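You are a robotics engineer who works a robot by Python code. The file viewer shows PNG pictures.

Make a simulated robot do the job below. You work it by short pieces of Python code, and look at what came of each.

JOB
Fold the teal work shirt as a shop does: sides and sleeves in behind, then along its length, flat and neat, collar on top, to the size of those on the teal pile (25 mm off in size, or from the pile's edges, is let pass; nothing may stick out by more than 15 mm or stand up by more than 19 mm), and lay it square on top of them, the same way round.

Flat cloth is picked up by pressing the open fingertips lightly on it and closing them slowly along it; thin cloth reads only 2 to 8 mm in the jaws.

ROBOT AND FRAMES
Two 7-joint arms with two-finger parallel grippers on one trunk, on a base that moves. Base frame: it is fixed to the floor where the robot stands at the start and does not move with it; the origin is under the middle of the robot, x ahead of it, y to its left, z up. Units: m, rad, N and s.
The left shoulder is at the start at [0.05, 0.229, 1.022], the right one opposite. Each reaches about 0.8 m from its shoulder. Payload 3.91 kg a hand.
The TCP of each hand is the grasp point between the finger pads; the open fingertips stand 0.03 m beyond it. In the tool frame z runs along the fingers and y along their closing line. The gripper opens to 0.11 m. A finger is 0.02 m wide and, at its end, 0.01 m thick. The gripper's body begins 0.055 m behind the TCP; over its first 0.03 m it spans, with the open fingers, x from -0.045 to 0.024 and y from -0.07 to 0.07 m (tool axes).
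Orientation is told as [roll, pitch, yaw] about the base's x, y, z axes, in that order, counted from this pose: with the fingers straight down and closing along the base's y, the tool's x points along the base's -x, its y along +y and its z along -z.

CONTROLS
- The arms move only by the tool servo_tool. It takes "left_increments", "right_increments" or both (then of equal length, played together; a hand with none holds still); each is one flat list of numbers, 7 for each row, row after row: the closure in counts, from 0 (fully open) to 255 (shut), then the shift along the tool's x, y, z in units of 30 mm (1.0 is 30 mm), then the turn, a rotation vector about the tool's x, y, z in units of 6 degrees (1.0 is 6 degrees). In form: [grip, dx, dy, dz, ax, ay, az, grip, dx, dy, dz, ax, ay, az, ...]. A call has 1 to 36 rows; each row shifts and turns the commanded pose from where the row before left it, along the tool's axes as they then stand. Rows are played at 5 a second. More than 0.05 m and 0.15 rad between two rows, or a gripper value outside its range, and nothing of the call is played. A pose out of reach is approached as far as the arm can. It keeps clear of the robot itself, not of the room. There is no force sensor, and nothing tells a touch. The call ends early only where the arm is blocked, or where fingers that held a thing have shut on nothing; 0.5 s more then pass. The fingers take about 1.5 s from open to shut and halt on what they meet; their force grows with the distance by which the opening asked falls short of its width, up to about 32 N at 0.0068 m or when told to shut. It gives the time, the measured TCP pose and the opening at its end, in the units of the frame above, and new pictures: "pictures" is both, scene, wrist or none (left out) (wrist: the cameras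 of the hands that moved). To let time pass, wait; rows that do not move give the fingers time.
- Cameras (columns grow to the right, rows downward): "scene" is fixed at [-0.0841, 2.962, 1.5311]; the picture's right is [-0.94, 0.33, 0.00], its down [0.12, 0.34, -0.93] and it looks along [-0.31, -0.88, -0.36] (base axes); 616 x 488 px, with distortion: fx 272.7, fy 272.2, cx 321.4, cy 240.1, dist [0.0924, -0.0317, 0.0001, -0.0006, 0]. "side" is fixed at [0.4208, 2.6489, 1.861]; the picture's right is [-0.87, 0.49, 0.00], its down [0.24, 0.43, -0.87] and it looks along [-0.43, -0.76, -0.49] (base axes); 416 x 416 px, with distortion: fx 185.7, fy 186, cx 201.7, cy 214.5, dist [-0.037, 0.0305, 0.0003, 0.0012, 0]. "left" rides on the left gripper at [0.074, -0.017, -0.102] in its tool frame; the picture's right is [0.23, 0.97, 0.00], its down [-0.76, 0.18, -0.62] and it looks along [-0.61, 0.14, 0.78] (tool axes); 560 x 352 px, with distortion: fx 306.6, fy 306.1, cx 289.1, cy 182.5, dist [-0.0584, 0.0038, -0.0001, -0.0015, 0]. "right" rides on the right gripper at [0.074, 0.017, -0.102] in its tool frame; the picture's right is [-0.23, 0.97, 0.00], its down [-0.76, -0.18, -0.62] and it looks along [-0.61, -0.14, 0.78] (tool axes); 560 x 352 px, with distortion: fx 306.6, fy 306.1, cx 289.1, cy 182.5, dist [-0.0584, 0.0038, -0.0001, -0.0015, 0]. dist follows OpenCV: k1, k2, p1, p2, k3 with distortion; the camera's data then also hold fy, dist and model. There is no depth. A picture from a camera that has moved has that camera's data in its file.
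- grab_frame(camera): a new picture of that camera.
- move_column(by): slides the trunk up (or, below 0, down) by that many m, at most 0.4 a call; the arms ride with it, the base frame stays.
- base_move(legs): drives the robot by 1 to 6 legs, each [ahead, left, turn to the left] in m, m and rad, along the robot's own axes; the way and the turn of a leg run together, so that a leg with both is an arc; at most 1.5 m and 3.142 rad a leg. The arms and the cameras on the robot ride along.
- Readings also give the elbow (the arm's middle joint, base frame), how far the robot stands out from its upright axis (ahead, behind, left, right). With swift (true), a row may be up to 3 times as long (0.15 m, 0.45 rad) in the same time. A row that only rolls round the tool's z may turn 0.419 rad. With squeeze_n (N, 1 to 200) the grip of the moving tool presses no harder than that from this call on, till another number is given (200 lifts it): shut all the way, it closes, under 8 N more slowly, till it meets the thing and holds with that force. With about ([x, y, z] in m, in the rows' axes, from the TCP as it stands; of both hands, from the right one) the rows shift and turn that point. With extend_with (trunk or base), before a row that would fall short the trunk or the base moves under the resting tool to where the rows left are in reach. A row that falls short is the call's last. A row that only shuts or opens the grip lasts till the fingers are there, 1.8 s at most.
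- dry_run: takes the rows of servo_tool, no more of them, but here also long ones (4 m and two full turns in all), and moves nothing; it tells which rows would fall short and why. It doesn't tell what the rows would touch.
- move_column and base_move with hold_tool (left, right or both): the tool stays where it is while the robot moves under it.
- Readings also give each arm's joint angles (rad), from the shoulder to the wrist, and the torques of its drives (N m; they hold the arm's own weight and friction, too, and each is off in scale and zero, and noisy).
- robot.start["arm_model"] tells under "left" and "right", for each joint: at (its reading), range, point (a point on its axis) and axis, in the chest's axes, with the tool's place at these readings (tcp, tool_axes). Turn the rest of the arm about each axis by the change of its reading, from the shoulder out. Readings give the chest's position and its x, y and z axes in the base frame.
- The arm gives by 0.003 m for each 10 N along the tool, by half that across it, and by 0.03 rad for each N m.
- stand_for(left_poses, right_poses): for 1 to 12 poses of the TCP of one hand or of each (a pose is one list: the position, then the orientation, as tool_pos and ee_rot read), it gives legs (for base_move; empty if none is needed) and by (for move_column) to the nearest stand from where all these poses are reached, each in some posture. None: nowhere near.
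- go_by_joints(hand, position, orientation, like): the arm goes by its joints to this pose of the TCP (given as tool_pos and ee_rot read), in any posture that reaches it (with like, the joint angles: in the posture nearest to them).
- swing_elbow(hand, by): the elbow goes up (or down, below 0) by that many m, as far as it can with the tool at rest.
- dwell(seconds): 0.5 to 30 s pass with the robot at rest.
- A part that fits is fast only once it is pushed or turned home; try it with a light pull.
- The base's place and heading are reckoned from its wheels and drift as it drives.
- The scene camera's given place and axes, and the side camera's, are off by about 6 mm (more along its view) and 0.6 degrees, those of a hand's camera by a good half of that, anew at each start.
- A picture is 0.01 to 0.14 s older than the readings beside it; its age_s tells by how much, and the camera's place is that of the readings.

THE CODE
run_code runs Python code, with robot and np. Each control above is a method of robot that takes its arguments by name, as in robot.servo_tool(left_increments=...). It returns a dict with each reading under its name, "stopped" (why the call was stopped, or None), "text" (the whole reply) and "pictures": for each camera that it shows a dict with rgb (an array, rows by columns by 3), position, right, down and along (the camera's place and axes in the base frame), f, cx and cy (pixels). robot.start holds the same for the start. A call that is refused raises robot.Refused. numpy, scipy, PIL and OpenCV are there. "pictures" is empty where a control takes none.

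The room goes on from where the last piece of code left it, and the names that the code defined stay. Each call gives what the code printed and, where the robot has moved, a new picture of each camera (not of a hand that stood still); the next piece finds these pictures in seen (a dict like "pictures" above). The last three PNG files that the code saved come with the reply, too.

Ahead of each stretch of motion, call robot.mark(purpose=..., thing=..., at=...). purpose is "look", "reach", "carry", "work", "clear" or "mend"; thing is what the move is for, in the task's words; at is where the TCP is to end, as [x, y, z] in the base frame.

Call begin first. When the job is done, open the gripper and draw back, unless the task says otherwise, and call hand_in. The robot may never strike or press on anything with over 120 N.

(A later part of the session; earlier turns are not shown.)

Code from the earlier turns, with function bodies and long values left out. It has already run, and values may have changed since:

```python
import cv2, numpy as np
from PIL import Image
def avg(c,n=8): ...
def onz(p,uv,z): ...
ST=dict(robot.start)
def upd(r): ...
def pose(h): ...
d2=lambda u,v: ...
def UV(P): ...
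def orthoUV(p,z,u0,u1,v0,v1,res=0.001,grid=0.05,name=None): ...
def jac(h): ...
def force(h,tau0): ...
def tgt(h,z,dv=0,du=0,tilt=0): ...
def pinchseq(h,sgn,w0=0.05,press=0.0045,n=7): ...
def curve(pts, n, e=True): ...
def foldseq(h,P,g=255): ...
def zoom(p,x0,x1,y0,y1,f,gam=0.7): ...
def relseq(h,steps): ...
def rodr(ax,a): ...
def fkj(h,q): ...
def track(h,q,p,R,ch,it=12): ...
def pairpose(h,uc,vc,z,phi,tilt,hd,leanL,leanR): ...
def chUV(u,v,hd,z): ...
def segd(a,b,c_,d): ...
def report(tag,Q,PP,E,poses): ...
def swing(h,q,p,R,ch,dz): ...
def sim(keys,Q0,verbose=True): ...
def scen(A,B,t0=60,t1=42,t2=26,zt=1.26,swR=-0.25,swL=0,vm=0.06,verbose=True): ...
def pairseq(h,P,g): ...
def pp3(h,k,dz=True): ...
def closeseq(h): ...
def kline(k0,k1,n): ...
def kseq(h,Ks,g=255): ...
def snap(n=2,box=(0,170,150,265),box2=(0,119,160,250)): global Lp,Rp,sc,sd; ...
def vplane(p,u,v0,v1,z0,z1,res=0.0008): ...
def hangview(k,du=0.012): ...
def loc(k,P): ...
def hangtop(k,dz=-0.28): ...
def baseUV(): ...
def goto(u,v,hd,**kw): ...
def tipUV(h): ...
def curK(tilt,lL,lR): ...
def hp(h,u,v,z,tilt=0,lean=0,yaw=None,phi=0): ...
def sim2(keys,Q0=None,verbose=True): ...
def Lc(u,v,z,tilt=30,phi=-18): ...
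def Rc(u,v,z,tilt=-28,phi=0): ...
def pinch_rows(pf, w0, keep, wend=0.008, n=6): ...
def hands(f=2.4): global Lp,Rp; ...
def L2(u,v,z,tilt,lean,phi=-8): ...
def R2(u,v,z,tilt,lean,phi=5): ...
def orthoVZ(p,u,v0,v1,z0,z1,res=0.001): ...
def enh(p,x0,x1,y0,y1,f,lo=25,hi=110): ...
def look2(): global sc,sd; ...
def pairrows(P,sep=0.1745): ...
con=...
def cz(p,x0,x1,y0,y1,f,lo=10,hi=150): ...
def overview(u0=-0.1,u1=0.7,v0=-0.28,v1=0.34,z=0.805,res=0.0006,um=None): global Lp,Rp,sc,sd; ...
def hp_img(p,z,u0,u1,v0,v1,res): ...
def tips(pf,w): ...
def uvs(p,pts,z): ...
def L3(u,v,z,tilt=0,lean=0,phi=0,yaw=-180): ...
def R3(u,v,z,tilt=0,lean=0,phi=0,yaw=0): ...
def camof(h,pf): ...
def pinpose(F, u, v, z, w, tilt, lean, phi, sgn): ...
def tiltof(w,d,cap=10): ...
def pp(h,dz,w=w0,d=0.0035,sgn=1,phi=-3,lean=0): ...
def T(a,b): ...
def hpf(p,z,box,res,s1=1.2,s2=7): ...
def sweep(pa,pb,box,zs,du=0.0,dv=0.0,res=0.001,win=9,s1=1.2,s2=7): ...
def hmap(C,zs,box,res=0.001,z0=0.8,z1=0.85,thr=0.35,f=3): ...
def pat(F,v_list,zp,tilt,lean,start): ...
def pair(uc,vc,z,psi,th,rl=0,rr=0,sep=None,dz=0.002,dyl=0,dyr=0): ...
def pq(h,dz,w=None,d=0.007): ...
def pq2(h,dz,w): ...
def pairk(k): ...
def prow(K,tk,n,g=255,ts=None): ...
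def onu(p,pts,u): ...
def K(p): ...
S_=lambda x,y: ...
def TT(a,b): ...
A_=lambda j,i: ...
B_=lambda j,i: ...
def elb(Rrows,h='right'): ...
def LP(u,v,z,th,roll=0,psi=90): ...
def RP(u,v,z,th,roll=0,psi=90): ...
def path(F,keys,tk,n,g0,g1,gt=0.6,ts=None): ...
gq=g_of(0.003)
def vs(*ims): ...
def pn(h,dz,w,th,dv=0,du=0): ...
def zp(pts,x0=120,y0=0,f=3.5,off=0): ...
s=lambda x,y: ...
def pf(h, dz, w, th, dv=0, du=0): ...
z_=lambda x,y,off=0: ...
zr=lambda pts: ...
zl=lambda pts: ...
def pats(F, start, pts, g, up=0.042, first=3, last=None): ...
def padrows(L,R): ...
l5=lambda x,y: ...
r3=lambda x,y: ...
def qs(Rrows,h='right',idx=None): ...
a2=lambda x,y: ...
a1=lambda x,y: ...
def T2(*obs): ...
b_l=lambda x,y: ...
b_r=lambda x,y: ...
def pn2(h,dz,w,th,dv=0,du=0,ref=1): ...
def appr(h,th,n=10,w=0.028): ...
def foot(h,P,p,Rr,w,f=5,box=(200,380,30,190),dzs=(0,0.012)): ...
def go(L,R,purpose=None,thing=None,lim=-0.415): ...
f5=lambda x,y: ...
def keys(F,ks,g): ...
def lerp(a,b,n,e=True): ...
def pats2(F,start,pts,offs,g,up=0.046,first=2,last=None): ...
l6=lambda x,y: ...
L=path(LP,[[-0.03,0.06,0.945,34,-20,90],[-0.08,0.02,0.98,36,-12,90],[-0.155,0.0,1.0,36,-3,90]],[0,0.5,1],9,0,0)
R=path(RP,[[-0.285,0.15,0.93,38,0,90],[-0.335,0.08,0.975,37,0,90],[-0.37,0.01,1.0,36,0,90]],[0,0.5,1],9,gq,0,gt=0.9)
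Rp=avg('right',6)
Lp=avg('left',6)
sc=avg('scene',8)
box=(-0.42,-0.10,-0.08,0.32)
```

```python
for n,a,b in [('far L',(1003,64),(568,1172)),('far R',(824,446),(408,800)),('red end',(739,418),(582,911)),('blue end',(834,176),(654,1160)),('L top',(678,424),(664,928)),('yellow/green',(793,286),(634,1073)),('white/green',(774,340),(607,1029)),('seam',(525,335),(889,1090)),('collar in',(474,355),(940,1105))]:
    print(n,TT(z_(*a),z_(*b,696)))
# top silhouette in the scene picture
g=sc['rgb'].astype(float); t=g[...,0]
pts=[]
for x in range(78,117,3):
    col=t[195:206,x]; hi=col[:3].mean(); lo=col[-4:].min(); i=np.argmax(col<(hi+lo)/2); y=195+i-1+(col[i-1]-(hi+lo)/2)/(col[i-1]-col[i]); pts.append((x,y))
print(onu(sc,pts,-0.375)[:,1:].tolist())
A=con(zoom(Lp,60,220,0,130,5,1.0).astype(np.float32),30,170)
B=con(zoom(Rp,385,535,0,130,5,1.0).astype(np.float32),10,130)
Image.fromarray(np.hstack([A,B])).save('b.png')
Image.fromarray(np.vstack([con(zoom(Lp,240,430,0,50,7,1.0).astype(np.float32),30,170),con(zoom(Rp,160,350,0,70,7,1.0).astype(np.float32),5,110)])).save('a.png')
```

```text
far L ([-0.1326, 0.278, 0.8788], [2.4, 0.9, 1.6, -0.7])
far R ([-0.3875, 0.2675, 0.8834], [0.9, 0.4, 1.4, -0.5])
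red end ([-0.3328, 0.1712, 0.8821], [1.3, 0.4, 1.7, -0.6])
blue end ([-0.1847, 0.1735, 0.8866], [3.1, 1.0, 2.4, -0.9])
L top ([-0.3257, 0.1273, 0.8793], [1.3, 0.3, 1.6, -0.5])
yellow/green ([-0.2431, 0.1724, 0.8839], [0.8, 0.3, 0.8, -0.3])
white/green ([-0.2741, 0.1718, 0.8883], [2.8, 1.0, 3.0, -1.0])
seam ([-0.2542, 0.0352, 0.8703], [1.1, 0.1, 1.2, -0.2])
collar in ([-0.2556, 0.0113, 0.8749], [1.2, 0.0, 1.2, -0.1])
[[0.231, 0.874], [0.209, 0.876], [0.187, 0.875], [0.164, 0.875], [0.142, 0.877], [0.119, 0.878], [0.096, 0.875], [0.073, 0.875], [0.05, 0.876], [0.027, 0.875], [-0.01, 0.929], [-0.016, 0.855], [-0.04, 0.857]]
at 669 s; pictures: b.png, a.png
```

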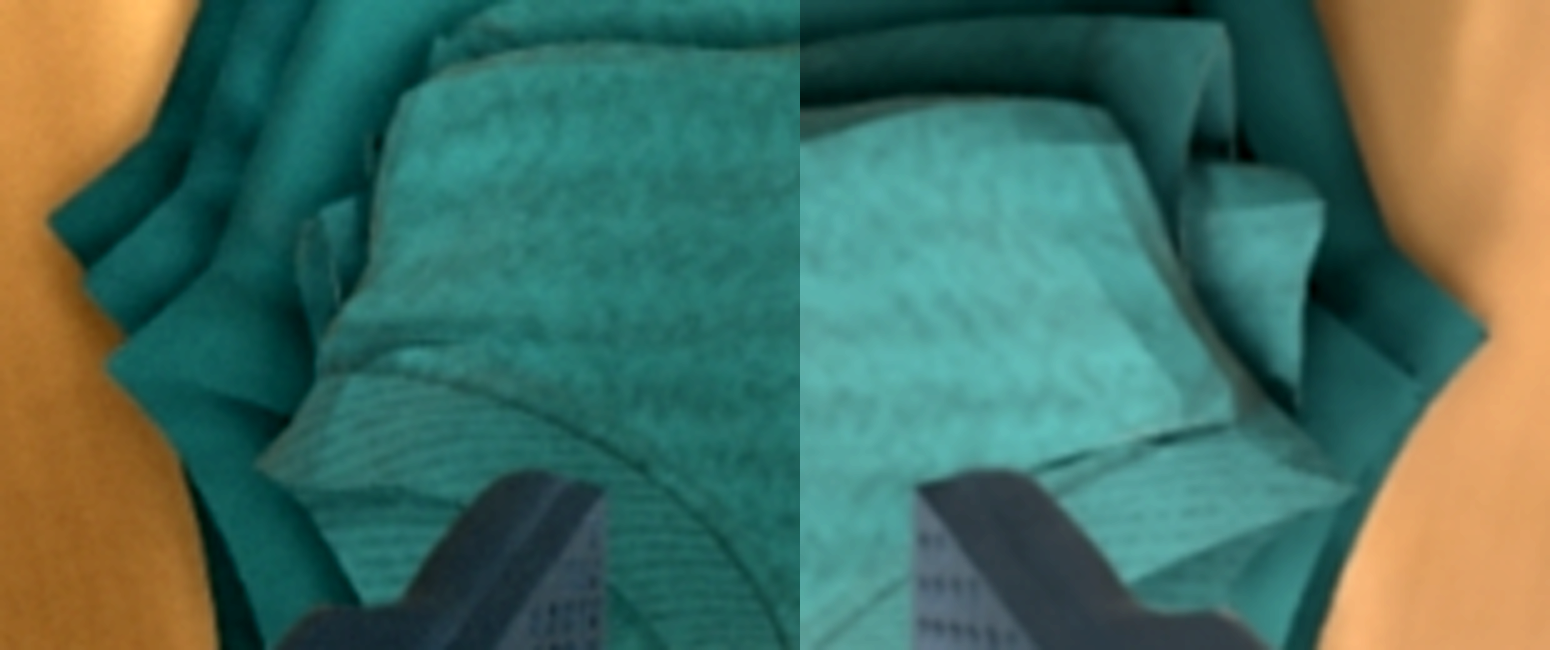

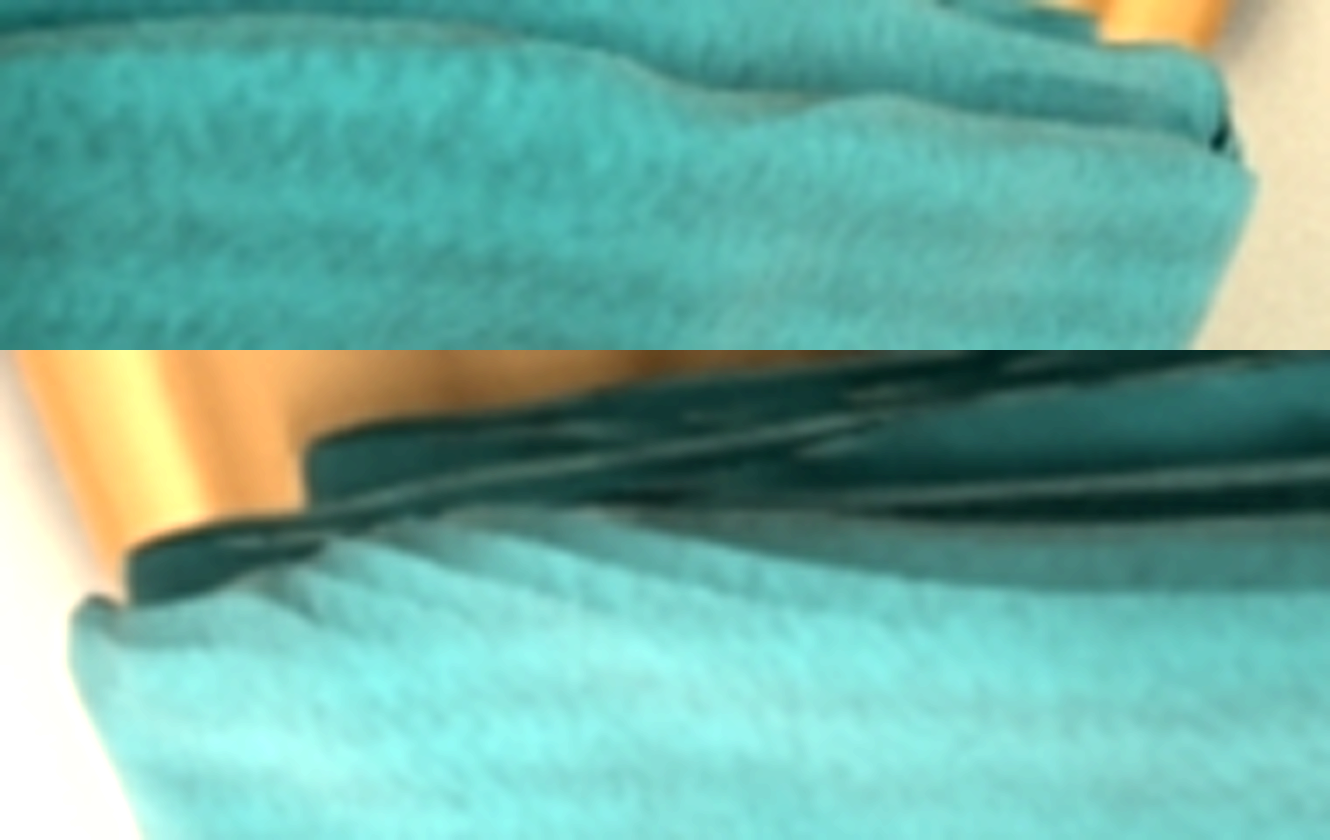

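```python
b_r2=lambda x,y:((x-800+0.5)/5-0.5+385,(y+0.5)/5-0.5)
def dpoly(P,Q):
    P=np.array(P);out=[]
    for q in np.array(Q):
        d=[]
        for a,b in zip(P[:-1],P[1:]):
            t=np.clip((q-a)@(b-a)/((b-a)@(b-a)),0,1); d.append(np.linalg.norm(a+t*(b-a)-q))
        out.append(round(min(d)*1000,1))
    return out
uv4=lambda p,pts,z:UV(onz(p,pts,z)).reshape(-1,3)[:,:2]
for zf,zh in ((0.875,0.866),(0.884,0.864)):
    F=uv4(Rp,[b_r2(*p) for p in [(810,108),(1000,95),(1105,105),(1150,190),(1200,320),(1245,370),(1355,487)]],zf)
    H=uv4(Rp,[b_r2(*p) for p in [(1000,15),(1225,25),(1322,205),(1300,400)]],zh)
    print('R',np.round(F,3).tolist(),np.round(H,3).tolist(),dpoly(F,H))
    F=uv4(Lp,[b_l(*p) for p in [(790,45),(550,42),(405,95),(370,200),(360,290),(320,350),(258,467)]],zf-0.002)
    H=uv4(Lp,[b_l(*p) for p in [(437,40),(302,225),(298,280)]],zh-0.002)
    print('L',np.round(F,3).tolist(),np.round(H,3).tolist(),dpoly(F,H))
a3=lambda x,y:((x+0.5)/7-0.5+240,(y+0.5)/7-0.5)
F=uv4(Lp,[a3(*p) for p in [(300,14),(560,42),(720,90),(880,95),(1020,120),(1200,140),(1255,178)]],0.874); H=uv4(Lp,[a3(*p) for p in [(940,3),(1100,45),(1190,52),(1220,75)]],0.862)
print(np.round(F,3).tolist(),np.round(H,3).tolist(),dpoly(F,H))
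a4=lambda x,y:((x+0.5)/7-0.5+160,(y-350+0.5)/7-0.5)
F=uv4(Rp,[a4(*p) for p in [(75,610),(330,545),(520,505),(800,512),(1050,525),(1320,515)]],0.876); H=uv4(Rp,[a4(*p) for p in [(850,495),(1320,460)]],0.864)
print(np.round(F,3).tolist(),np.round(H,3).tolist(),dpoly(F,H))
```

```text
R [[-0.388, 0.011], [-0.388, -0.014], [-0.386, -0.028], [-0.376, -0.034], [-0.359, -0.041], [-0.352, -0.047], [-0.337, -0.062]] [[-0.396, -0.012], [-0.393, -0.039], [-0.371, -0.053], [-0.345, -0.053]] [np.float64(7.8), np.float64(13.3), np.float64(15.4), np.float64(1.1)]
L [[-0.134, 0.021], [-0.135, -0.014], [-0.143, -0.033], [-0.156, -0.038], [-0.168, -0.04], [-0.177, -0.046], [-0.193, -0.056]] [[-0.138, -0.026], [-0.163, -0.045], [-0.17, -0.046]] [np.float64(1.6), np.float64(5.6), np.float64(3.6)]
R [[-0.39, 0.008], [-0.391, -0.017], [-0.389, -0.03], [-0.378, -0.036], [-0.362, -0.043], [-0.356, -0.049], [-0.341, -0.063]] [[-0.396, -0.011], [-0.392, -0.039], [-0.37, -0.052], [-0.344, -0.053]] [np.float64(5.1), np.float64(9.8), np.float64(12.1), np.float64(5.4)]
L [[-0.132, 0.016], [-0.133, -0.017], [-0.14, -0.035], [-0.153, -0.04], [-0.165, -0.042], [-0.172, -0.048], [-0.188, -0.057]] [[-0.139, -0.025], [-0.164, -0.044], [-0.171, -0.046]] [np.float64(2.6), np.float64(2.4), np.float64(1.0)]
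[[-0.125, 0.075], [-0.125, 0.116], [-0.128, 0.146], [-0.126, 0.178], [-0.127, 0.212], [-0.127, 0.261], [-0.132, 0.282]] [[-0.116, 0.199], [-0.118, 0.241], [-0.116, 0.266], [-0.119, 0.277]] [np.float64(11.3), np.float64(9.3), np.float64(11.3), np.float64(11.2)]
[[-0.392, 0.276], [-0.397, 0.204], [-0.399, 0.161], [-0.394, 0.112], [-0.39, 0.076], [-0.389, 0.041]] [[-0.393, 0.114], [-0.392, 0.047]] [np.float64(1.4), np.float64(2.6)]
at 669 s; pictures: none, as the robot has not moved
```

```python
R=pats2(RP,[-0.37,0.01,1.0,36,0,90],[[-0.373,-0.022,0.867,22,0,96]],[(0.007,0.013)],gq,first=8,up=0.04)
for i in range(7): R[i]=(R[i][0],R[i][1],gq*min(1,(i+1)/7))
R+=keys(RP,[[-0.373,-0.022,0.888,22,0,96]],gq)+path(RP,[[-0.373,-0.022,0.895,22,0,96],[-0.372,-0.015,0.93,27,0,94],[-0.37,0.01,1.01,37,0,90]],[0,0.3,1],9,gq,0,gt=0.9)
print(len(R))
go(None,R,'work','teal work shirt: smooth the right shoulder')
Rp=avg('right',6);Lp=avg('left',6);sc=avg('scene',8)
A=con(zoom(Lp,60,220,0,130,5,1.0).astype(np.float32),30,170)
B=con(zoom(Rp,385,535,0,130,5,1.0).astype(np.float32),10,130)
Image.fromarray(np.hstack([A,B])).save('a.png')
Image.fromarray(np.hstack([con(orthoUV(p,0.875,*box,res=0.0005,grid=0.05).astype(np.float32),20,170) for p in (Lp,Rp)])).save('b.png')
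Image.fromarray(cz(sc,45,125,175,222,15,10,130)).save('c.png')
```

```text
24
elbow min u -0.356 min z 0.945 last [-0.353 -0.319  0.959] margin 0.16
right pos [ 0.9775 -0.3754  1.0356] err [ 0.0006 -0.0006  0.0016] rot [-0.646 -0.002  1.635] w 0.1096 elbow [0.6671, -0.3769, 0.9601]
t 673.8 stopped None chest [0.5028, -0.0652, 1.2398]
Relb [[-0.353 -0.317  0.96 ]]
at 674 s; pictures: scene, right, side, a.png, b.png, c.png
```

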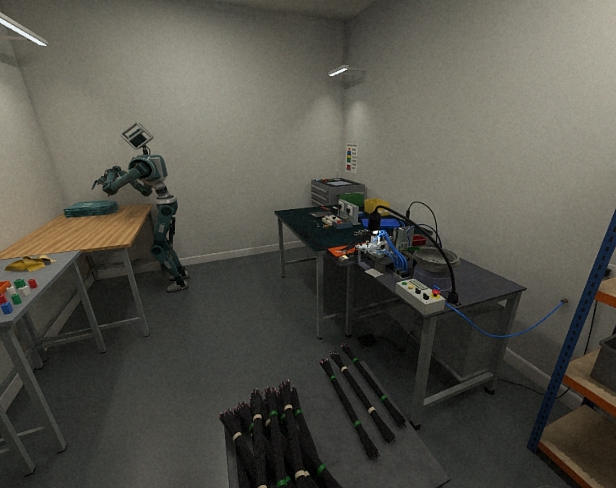

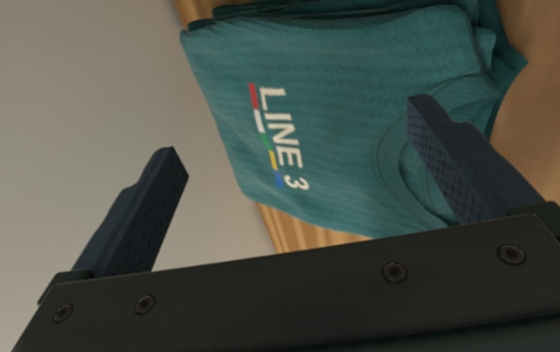

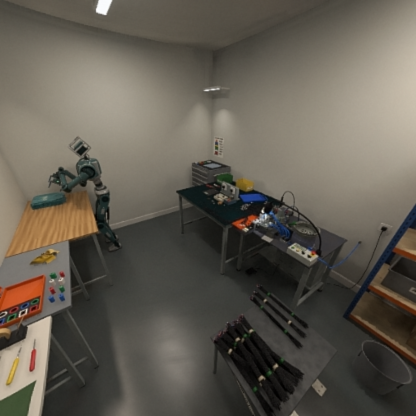

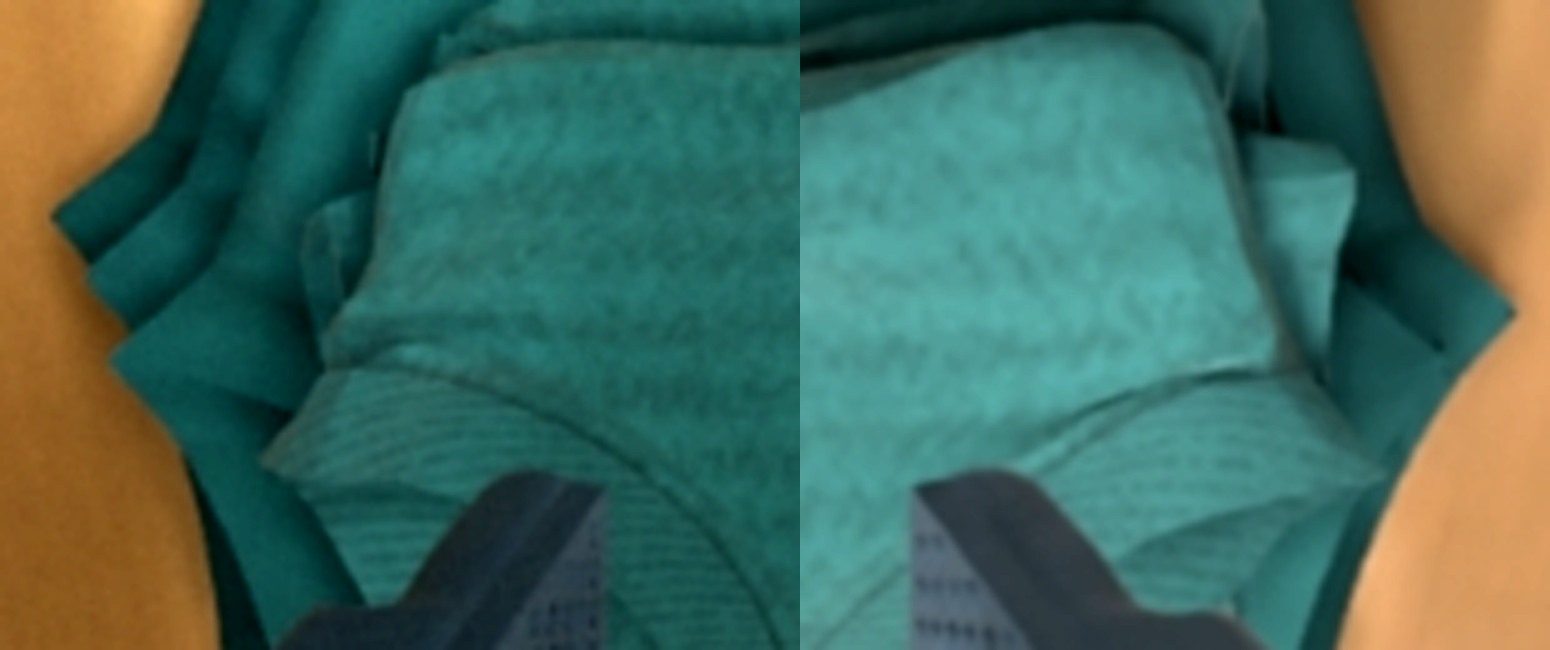

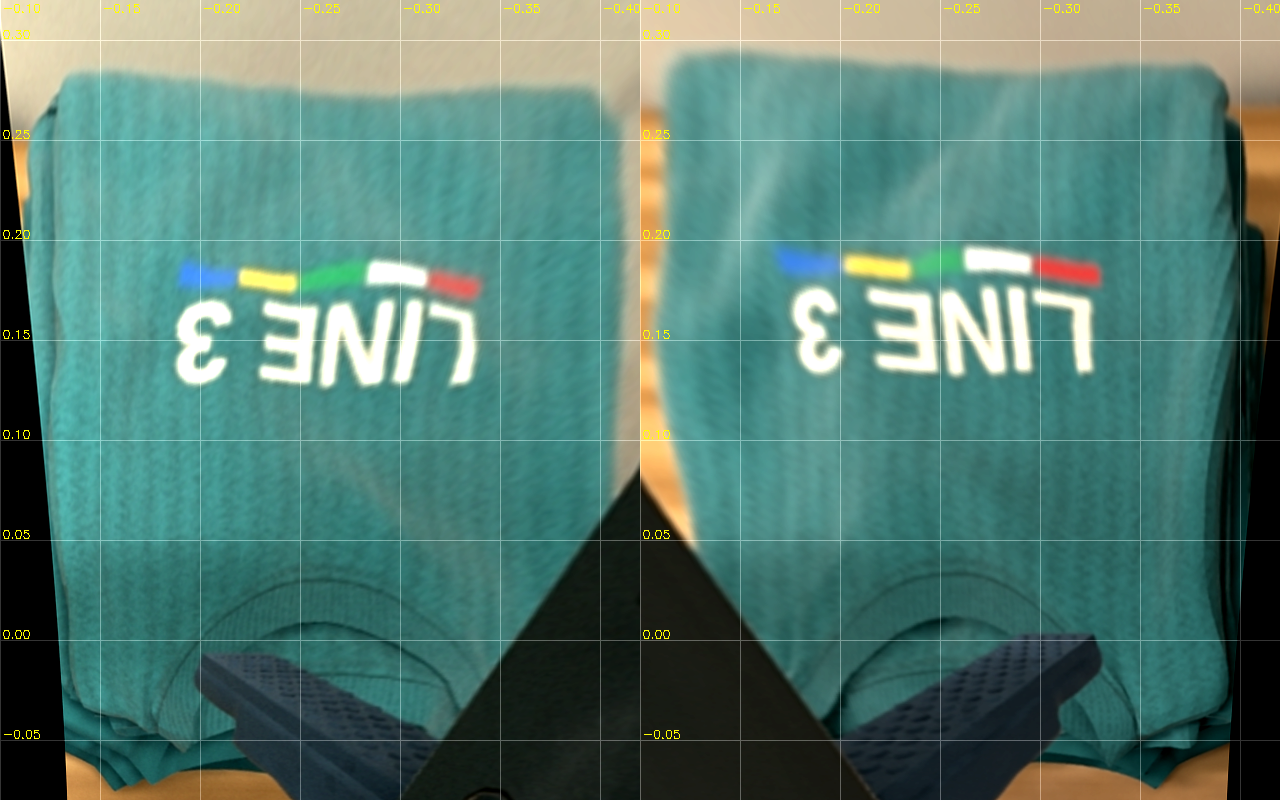

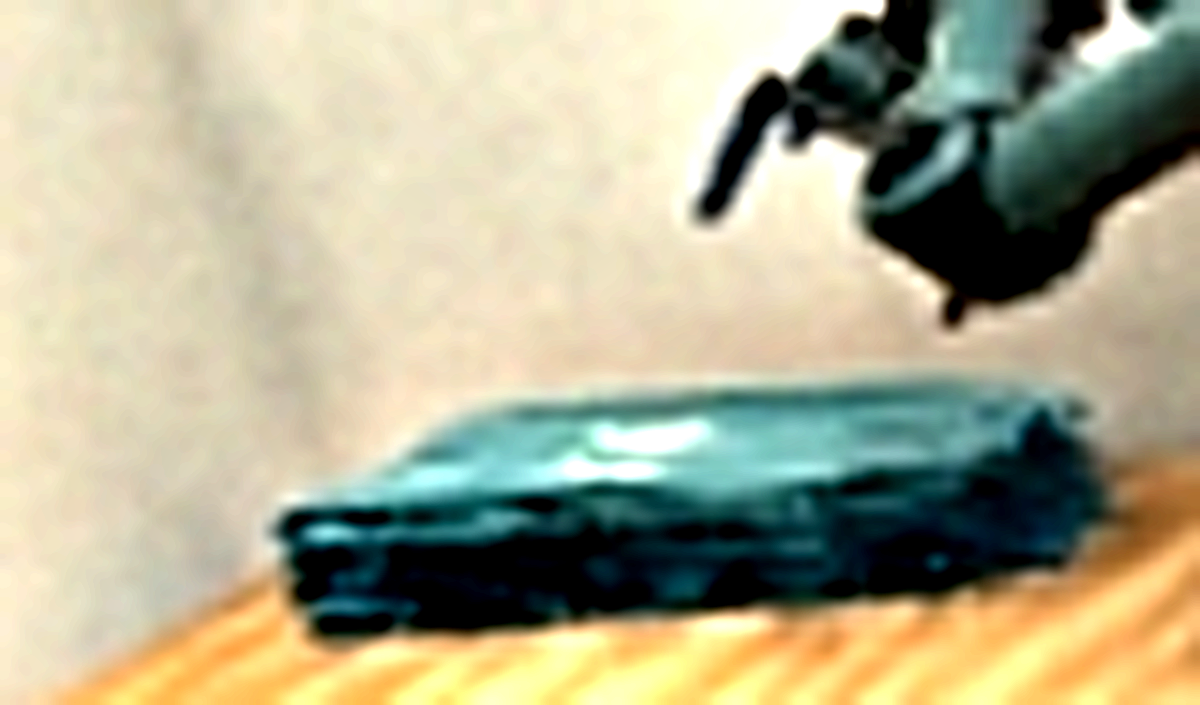

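```python
for zf,zh in ((0.876,0.866),):
    F=uv4(Rp,[b_r2(*p) for p in [(1100,20),(1205,60),(1235,150),(1262,280),(1305,370),(1385,475)]],zf)
    H=uv4(Rp,[b_r2(*p) for p in [(1265,5),(1355,175)]],zh); print(np.round(F,3).tolist(),dpoly(F,H))
p=pose('right')[0]
robot.mark(purpose='clear',thing='teal work shirt on the pile',at=[float(p[0]-0.2),float(p[1]-0.008),float(p[2])])
r=upd(robot.base_move(legs=[[-0.2,0,0]])); print(r['stopped'],baseUV(),ST['left_grip_width'],ST['right_grip_width'])
Rp=avg('right',4);Lp=avg('left',4);sc=avg('scene',8);sd=avg('side',8)
Image.fromarray(np.vstack([zoom(p,0,560,0,290,2.4,0.8) for p in (Lp,Rp)])).save('a.png')
Image.fromarray(zoom(sc,0,200,120,300,6,0.8)).save('b.png')
```

```text
[[-0.395, -0.022], [-0.389, -0.035], [-0.378, -0.04], [-0.361, -0.045], [-0.349, -0.051], [-0.335, -0.063]] [np.float64(5.9), np.float64(10.6)]
None [-0.0263 -0.6663 -1.4376  1.2398] 0.11 0.1096
at 676 s; pictures: scene, right, left, side, a.png, b.png
```

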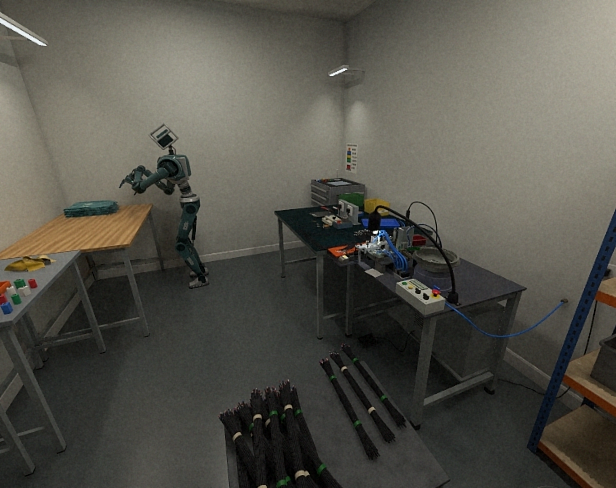

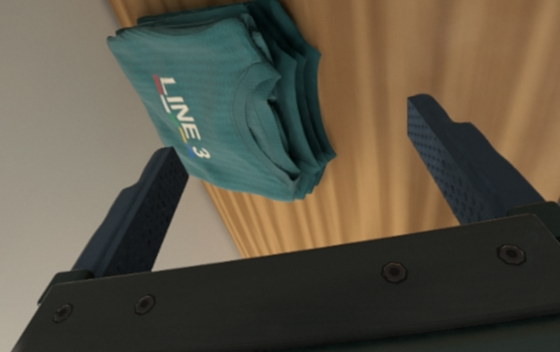

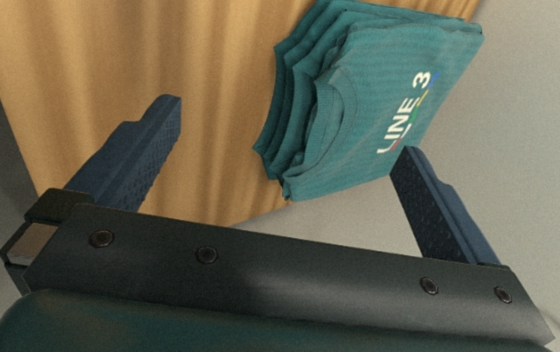

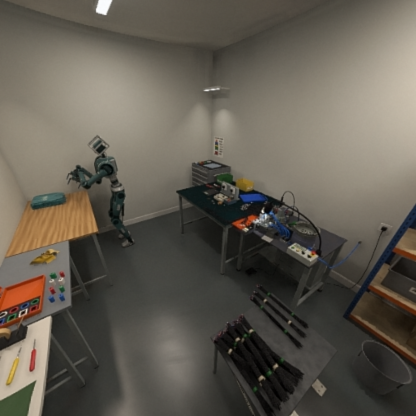

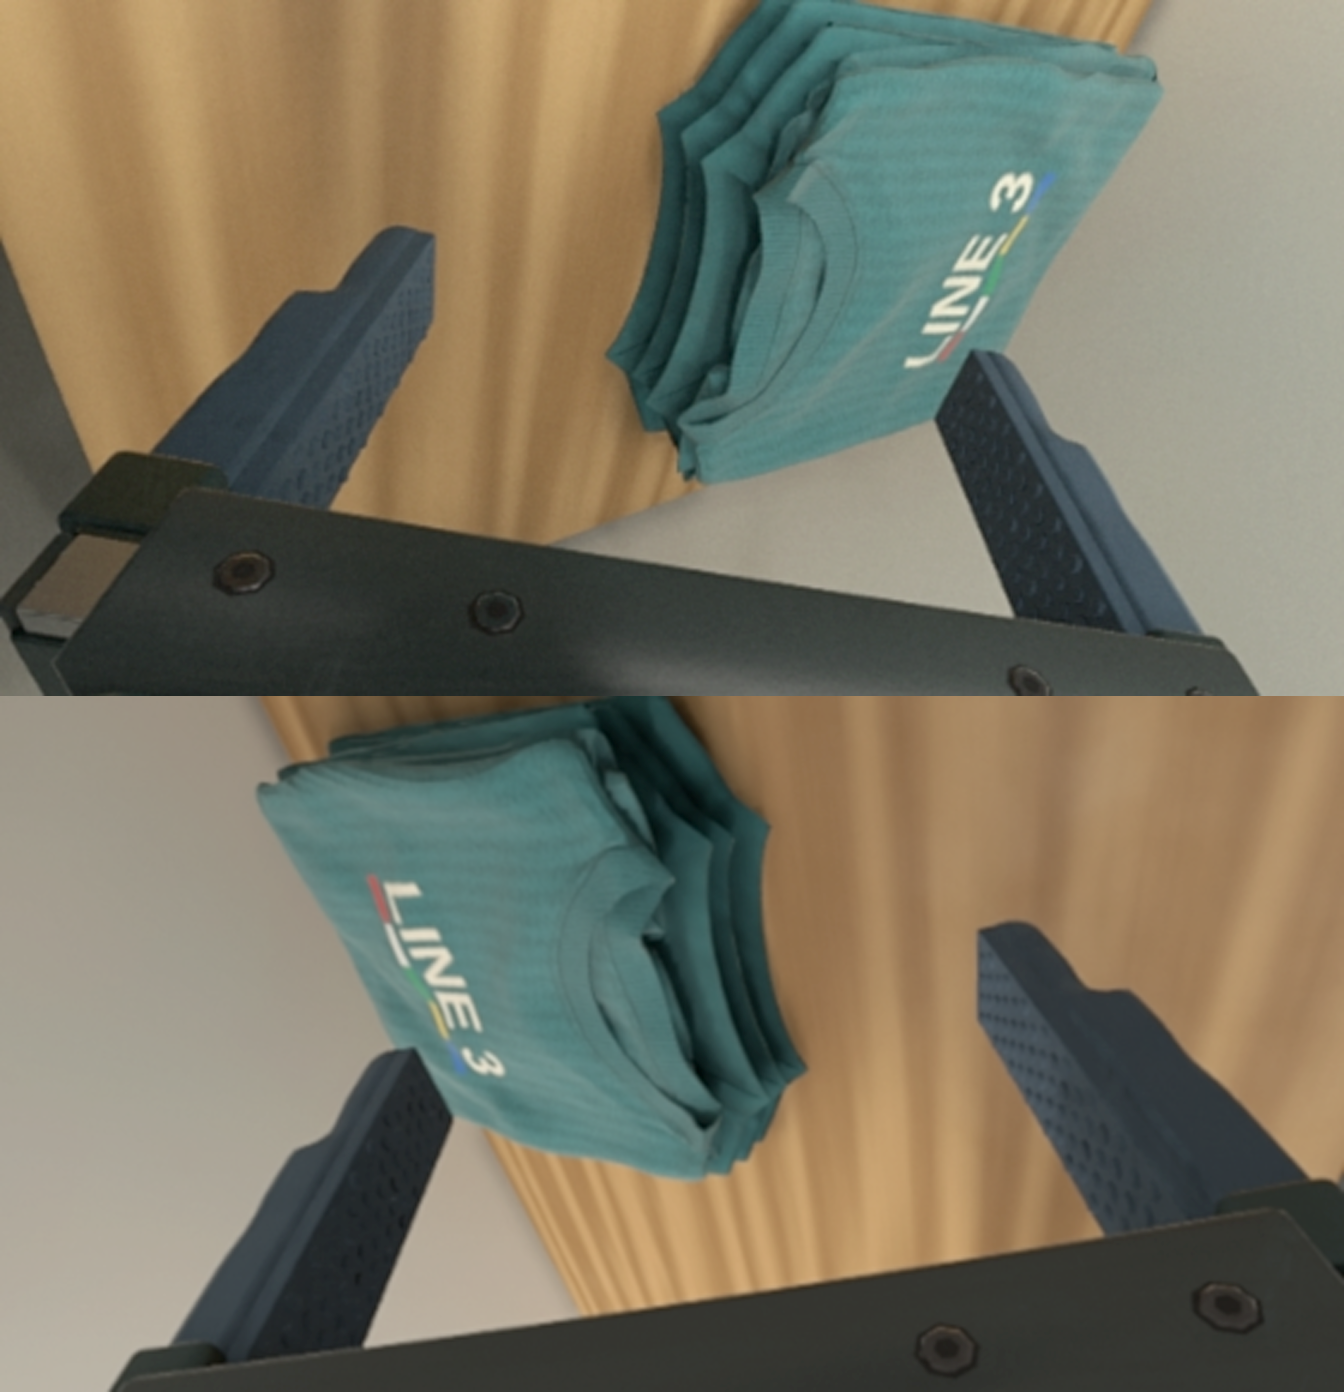

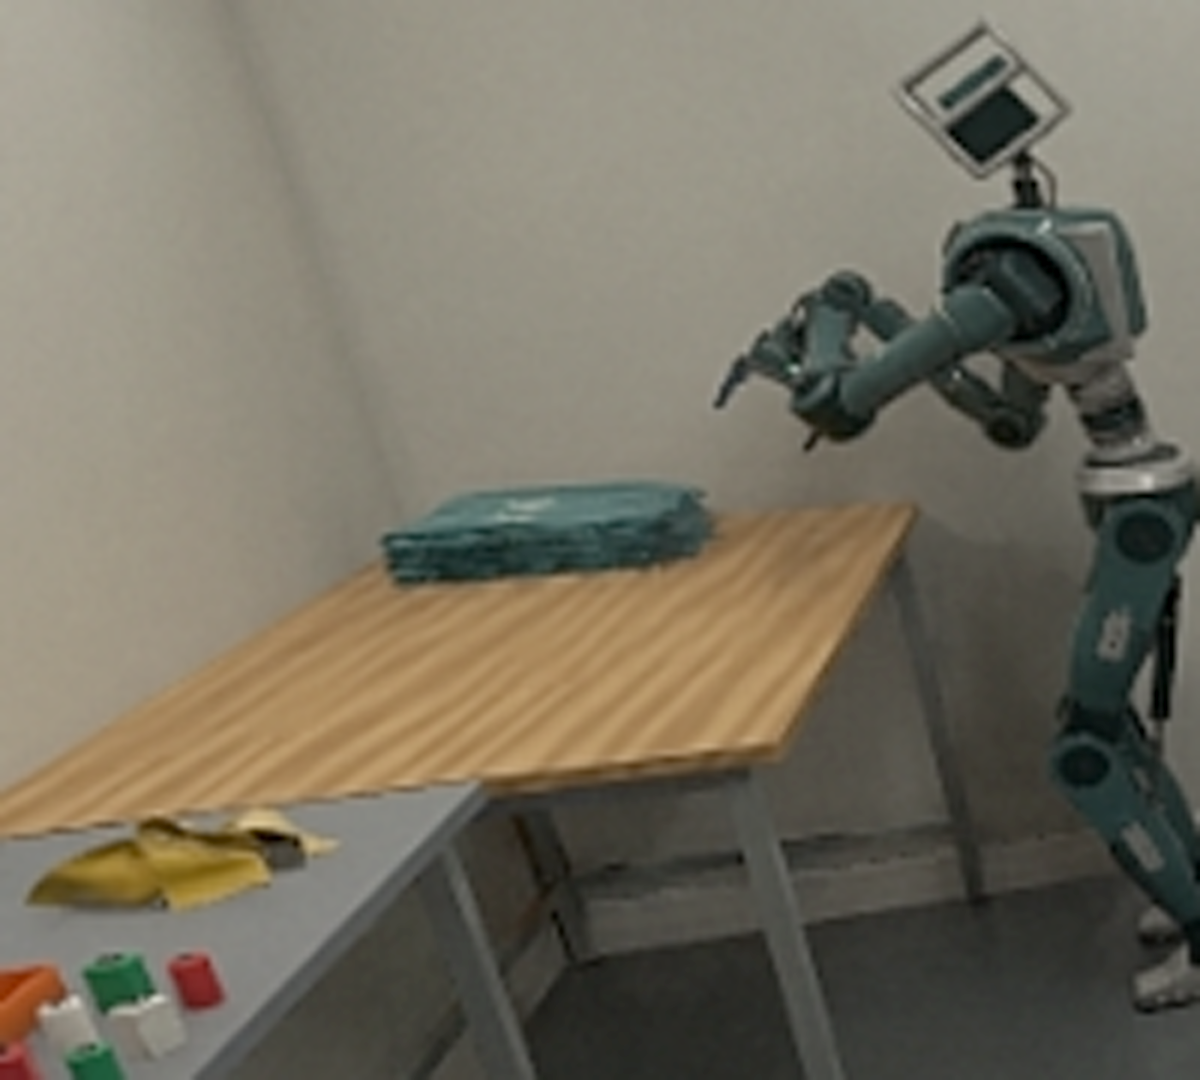

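```python
for n,a,b in [('my tip R',(679,418),(675,880)),('my tip L',(755,192),(722,1108)),('pile tip L',(700,158),(762,1093)),('bottom tip L',(657,114),(807,1068)),('bottom tip R',(606,354),(770,826)),('shoulder R',(703,483),(572,742)),('w/g',(984,298),(406,967)),('seam',(857,250),(558,955))]:
    print(n,TT(z_(*a),z_(*b,696)))
```

```text
my tip R ([-0.3314, -0.0661, 0.8672], [1.2, 0.3, 1.4, -0.4])
my tip L ([-0.1974, -0.0562, 0.8644], [1.9, 0.5, 1.5, -0.4])
pile tip L ([-0.193, -0.0683, 0.8387], [3.8, 0.9, 3.1, -0.7])
bottom tip L ([-0.1863, -0.0734, 0.8025], [1.6, 0.3, 1.3, -0.2])
bottom tip R ([-0.3312, -0.0757, 0.8021], [1.3, 0.2, 1.6, -0.4])
shoulder R ([-0.3933, -0.0335, 0.8722], [1.1, 0.3, 1.7, -0.5])
w/g ([-0.2758, 0.1663, 0.8883], [2.0, 0.9, 2.0, -0.9])
seam ([-0.2616, 0.0829, 0.8315], [1.2, 0.4, 1.2, -0.4])
at 676 s; pictures: none, as the robot has not moved
```

Request:
hand_in()

```text
Handed in.
```

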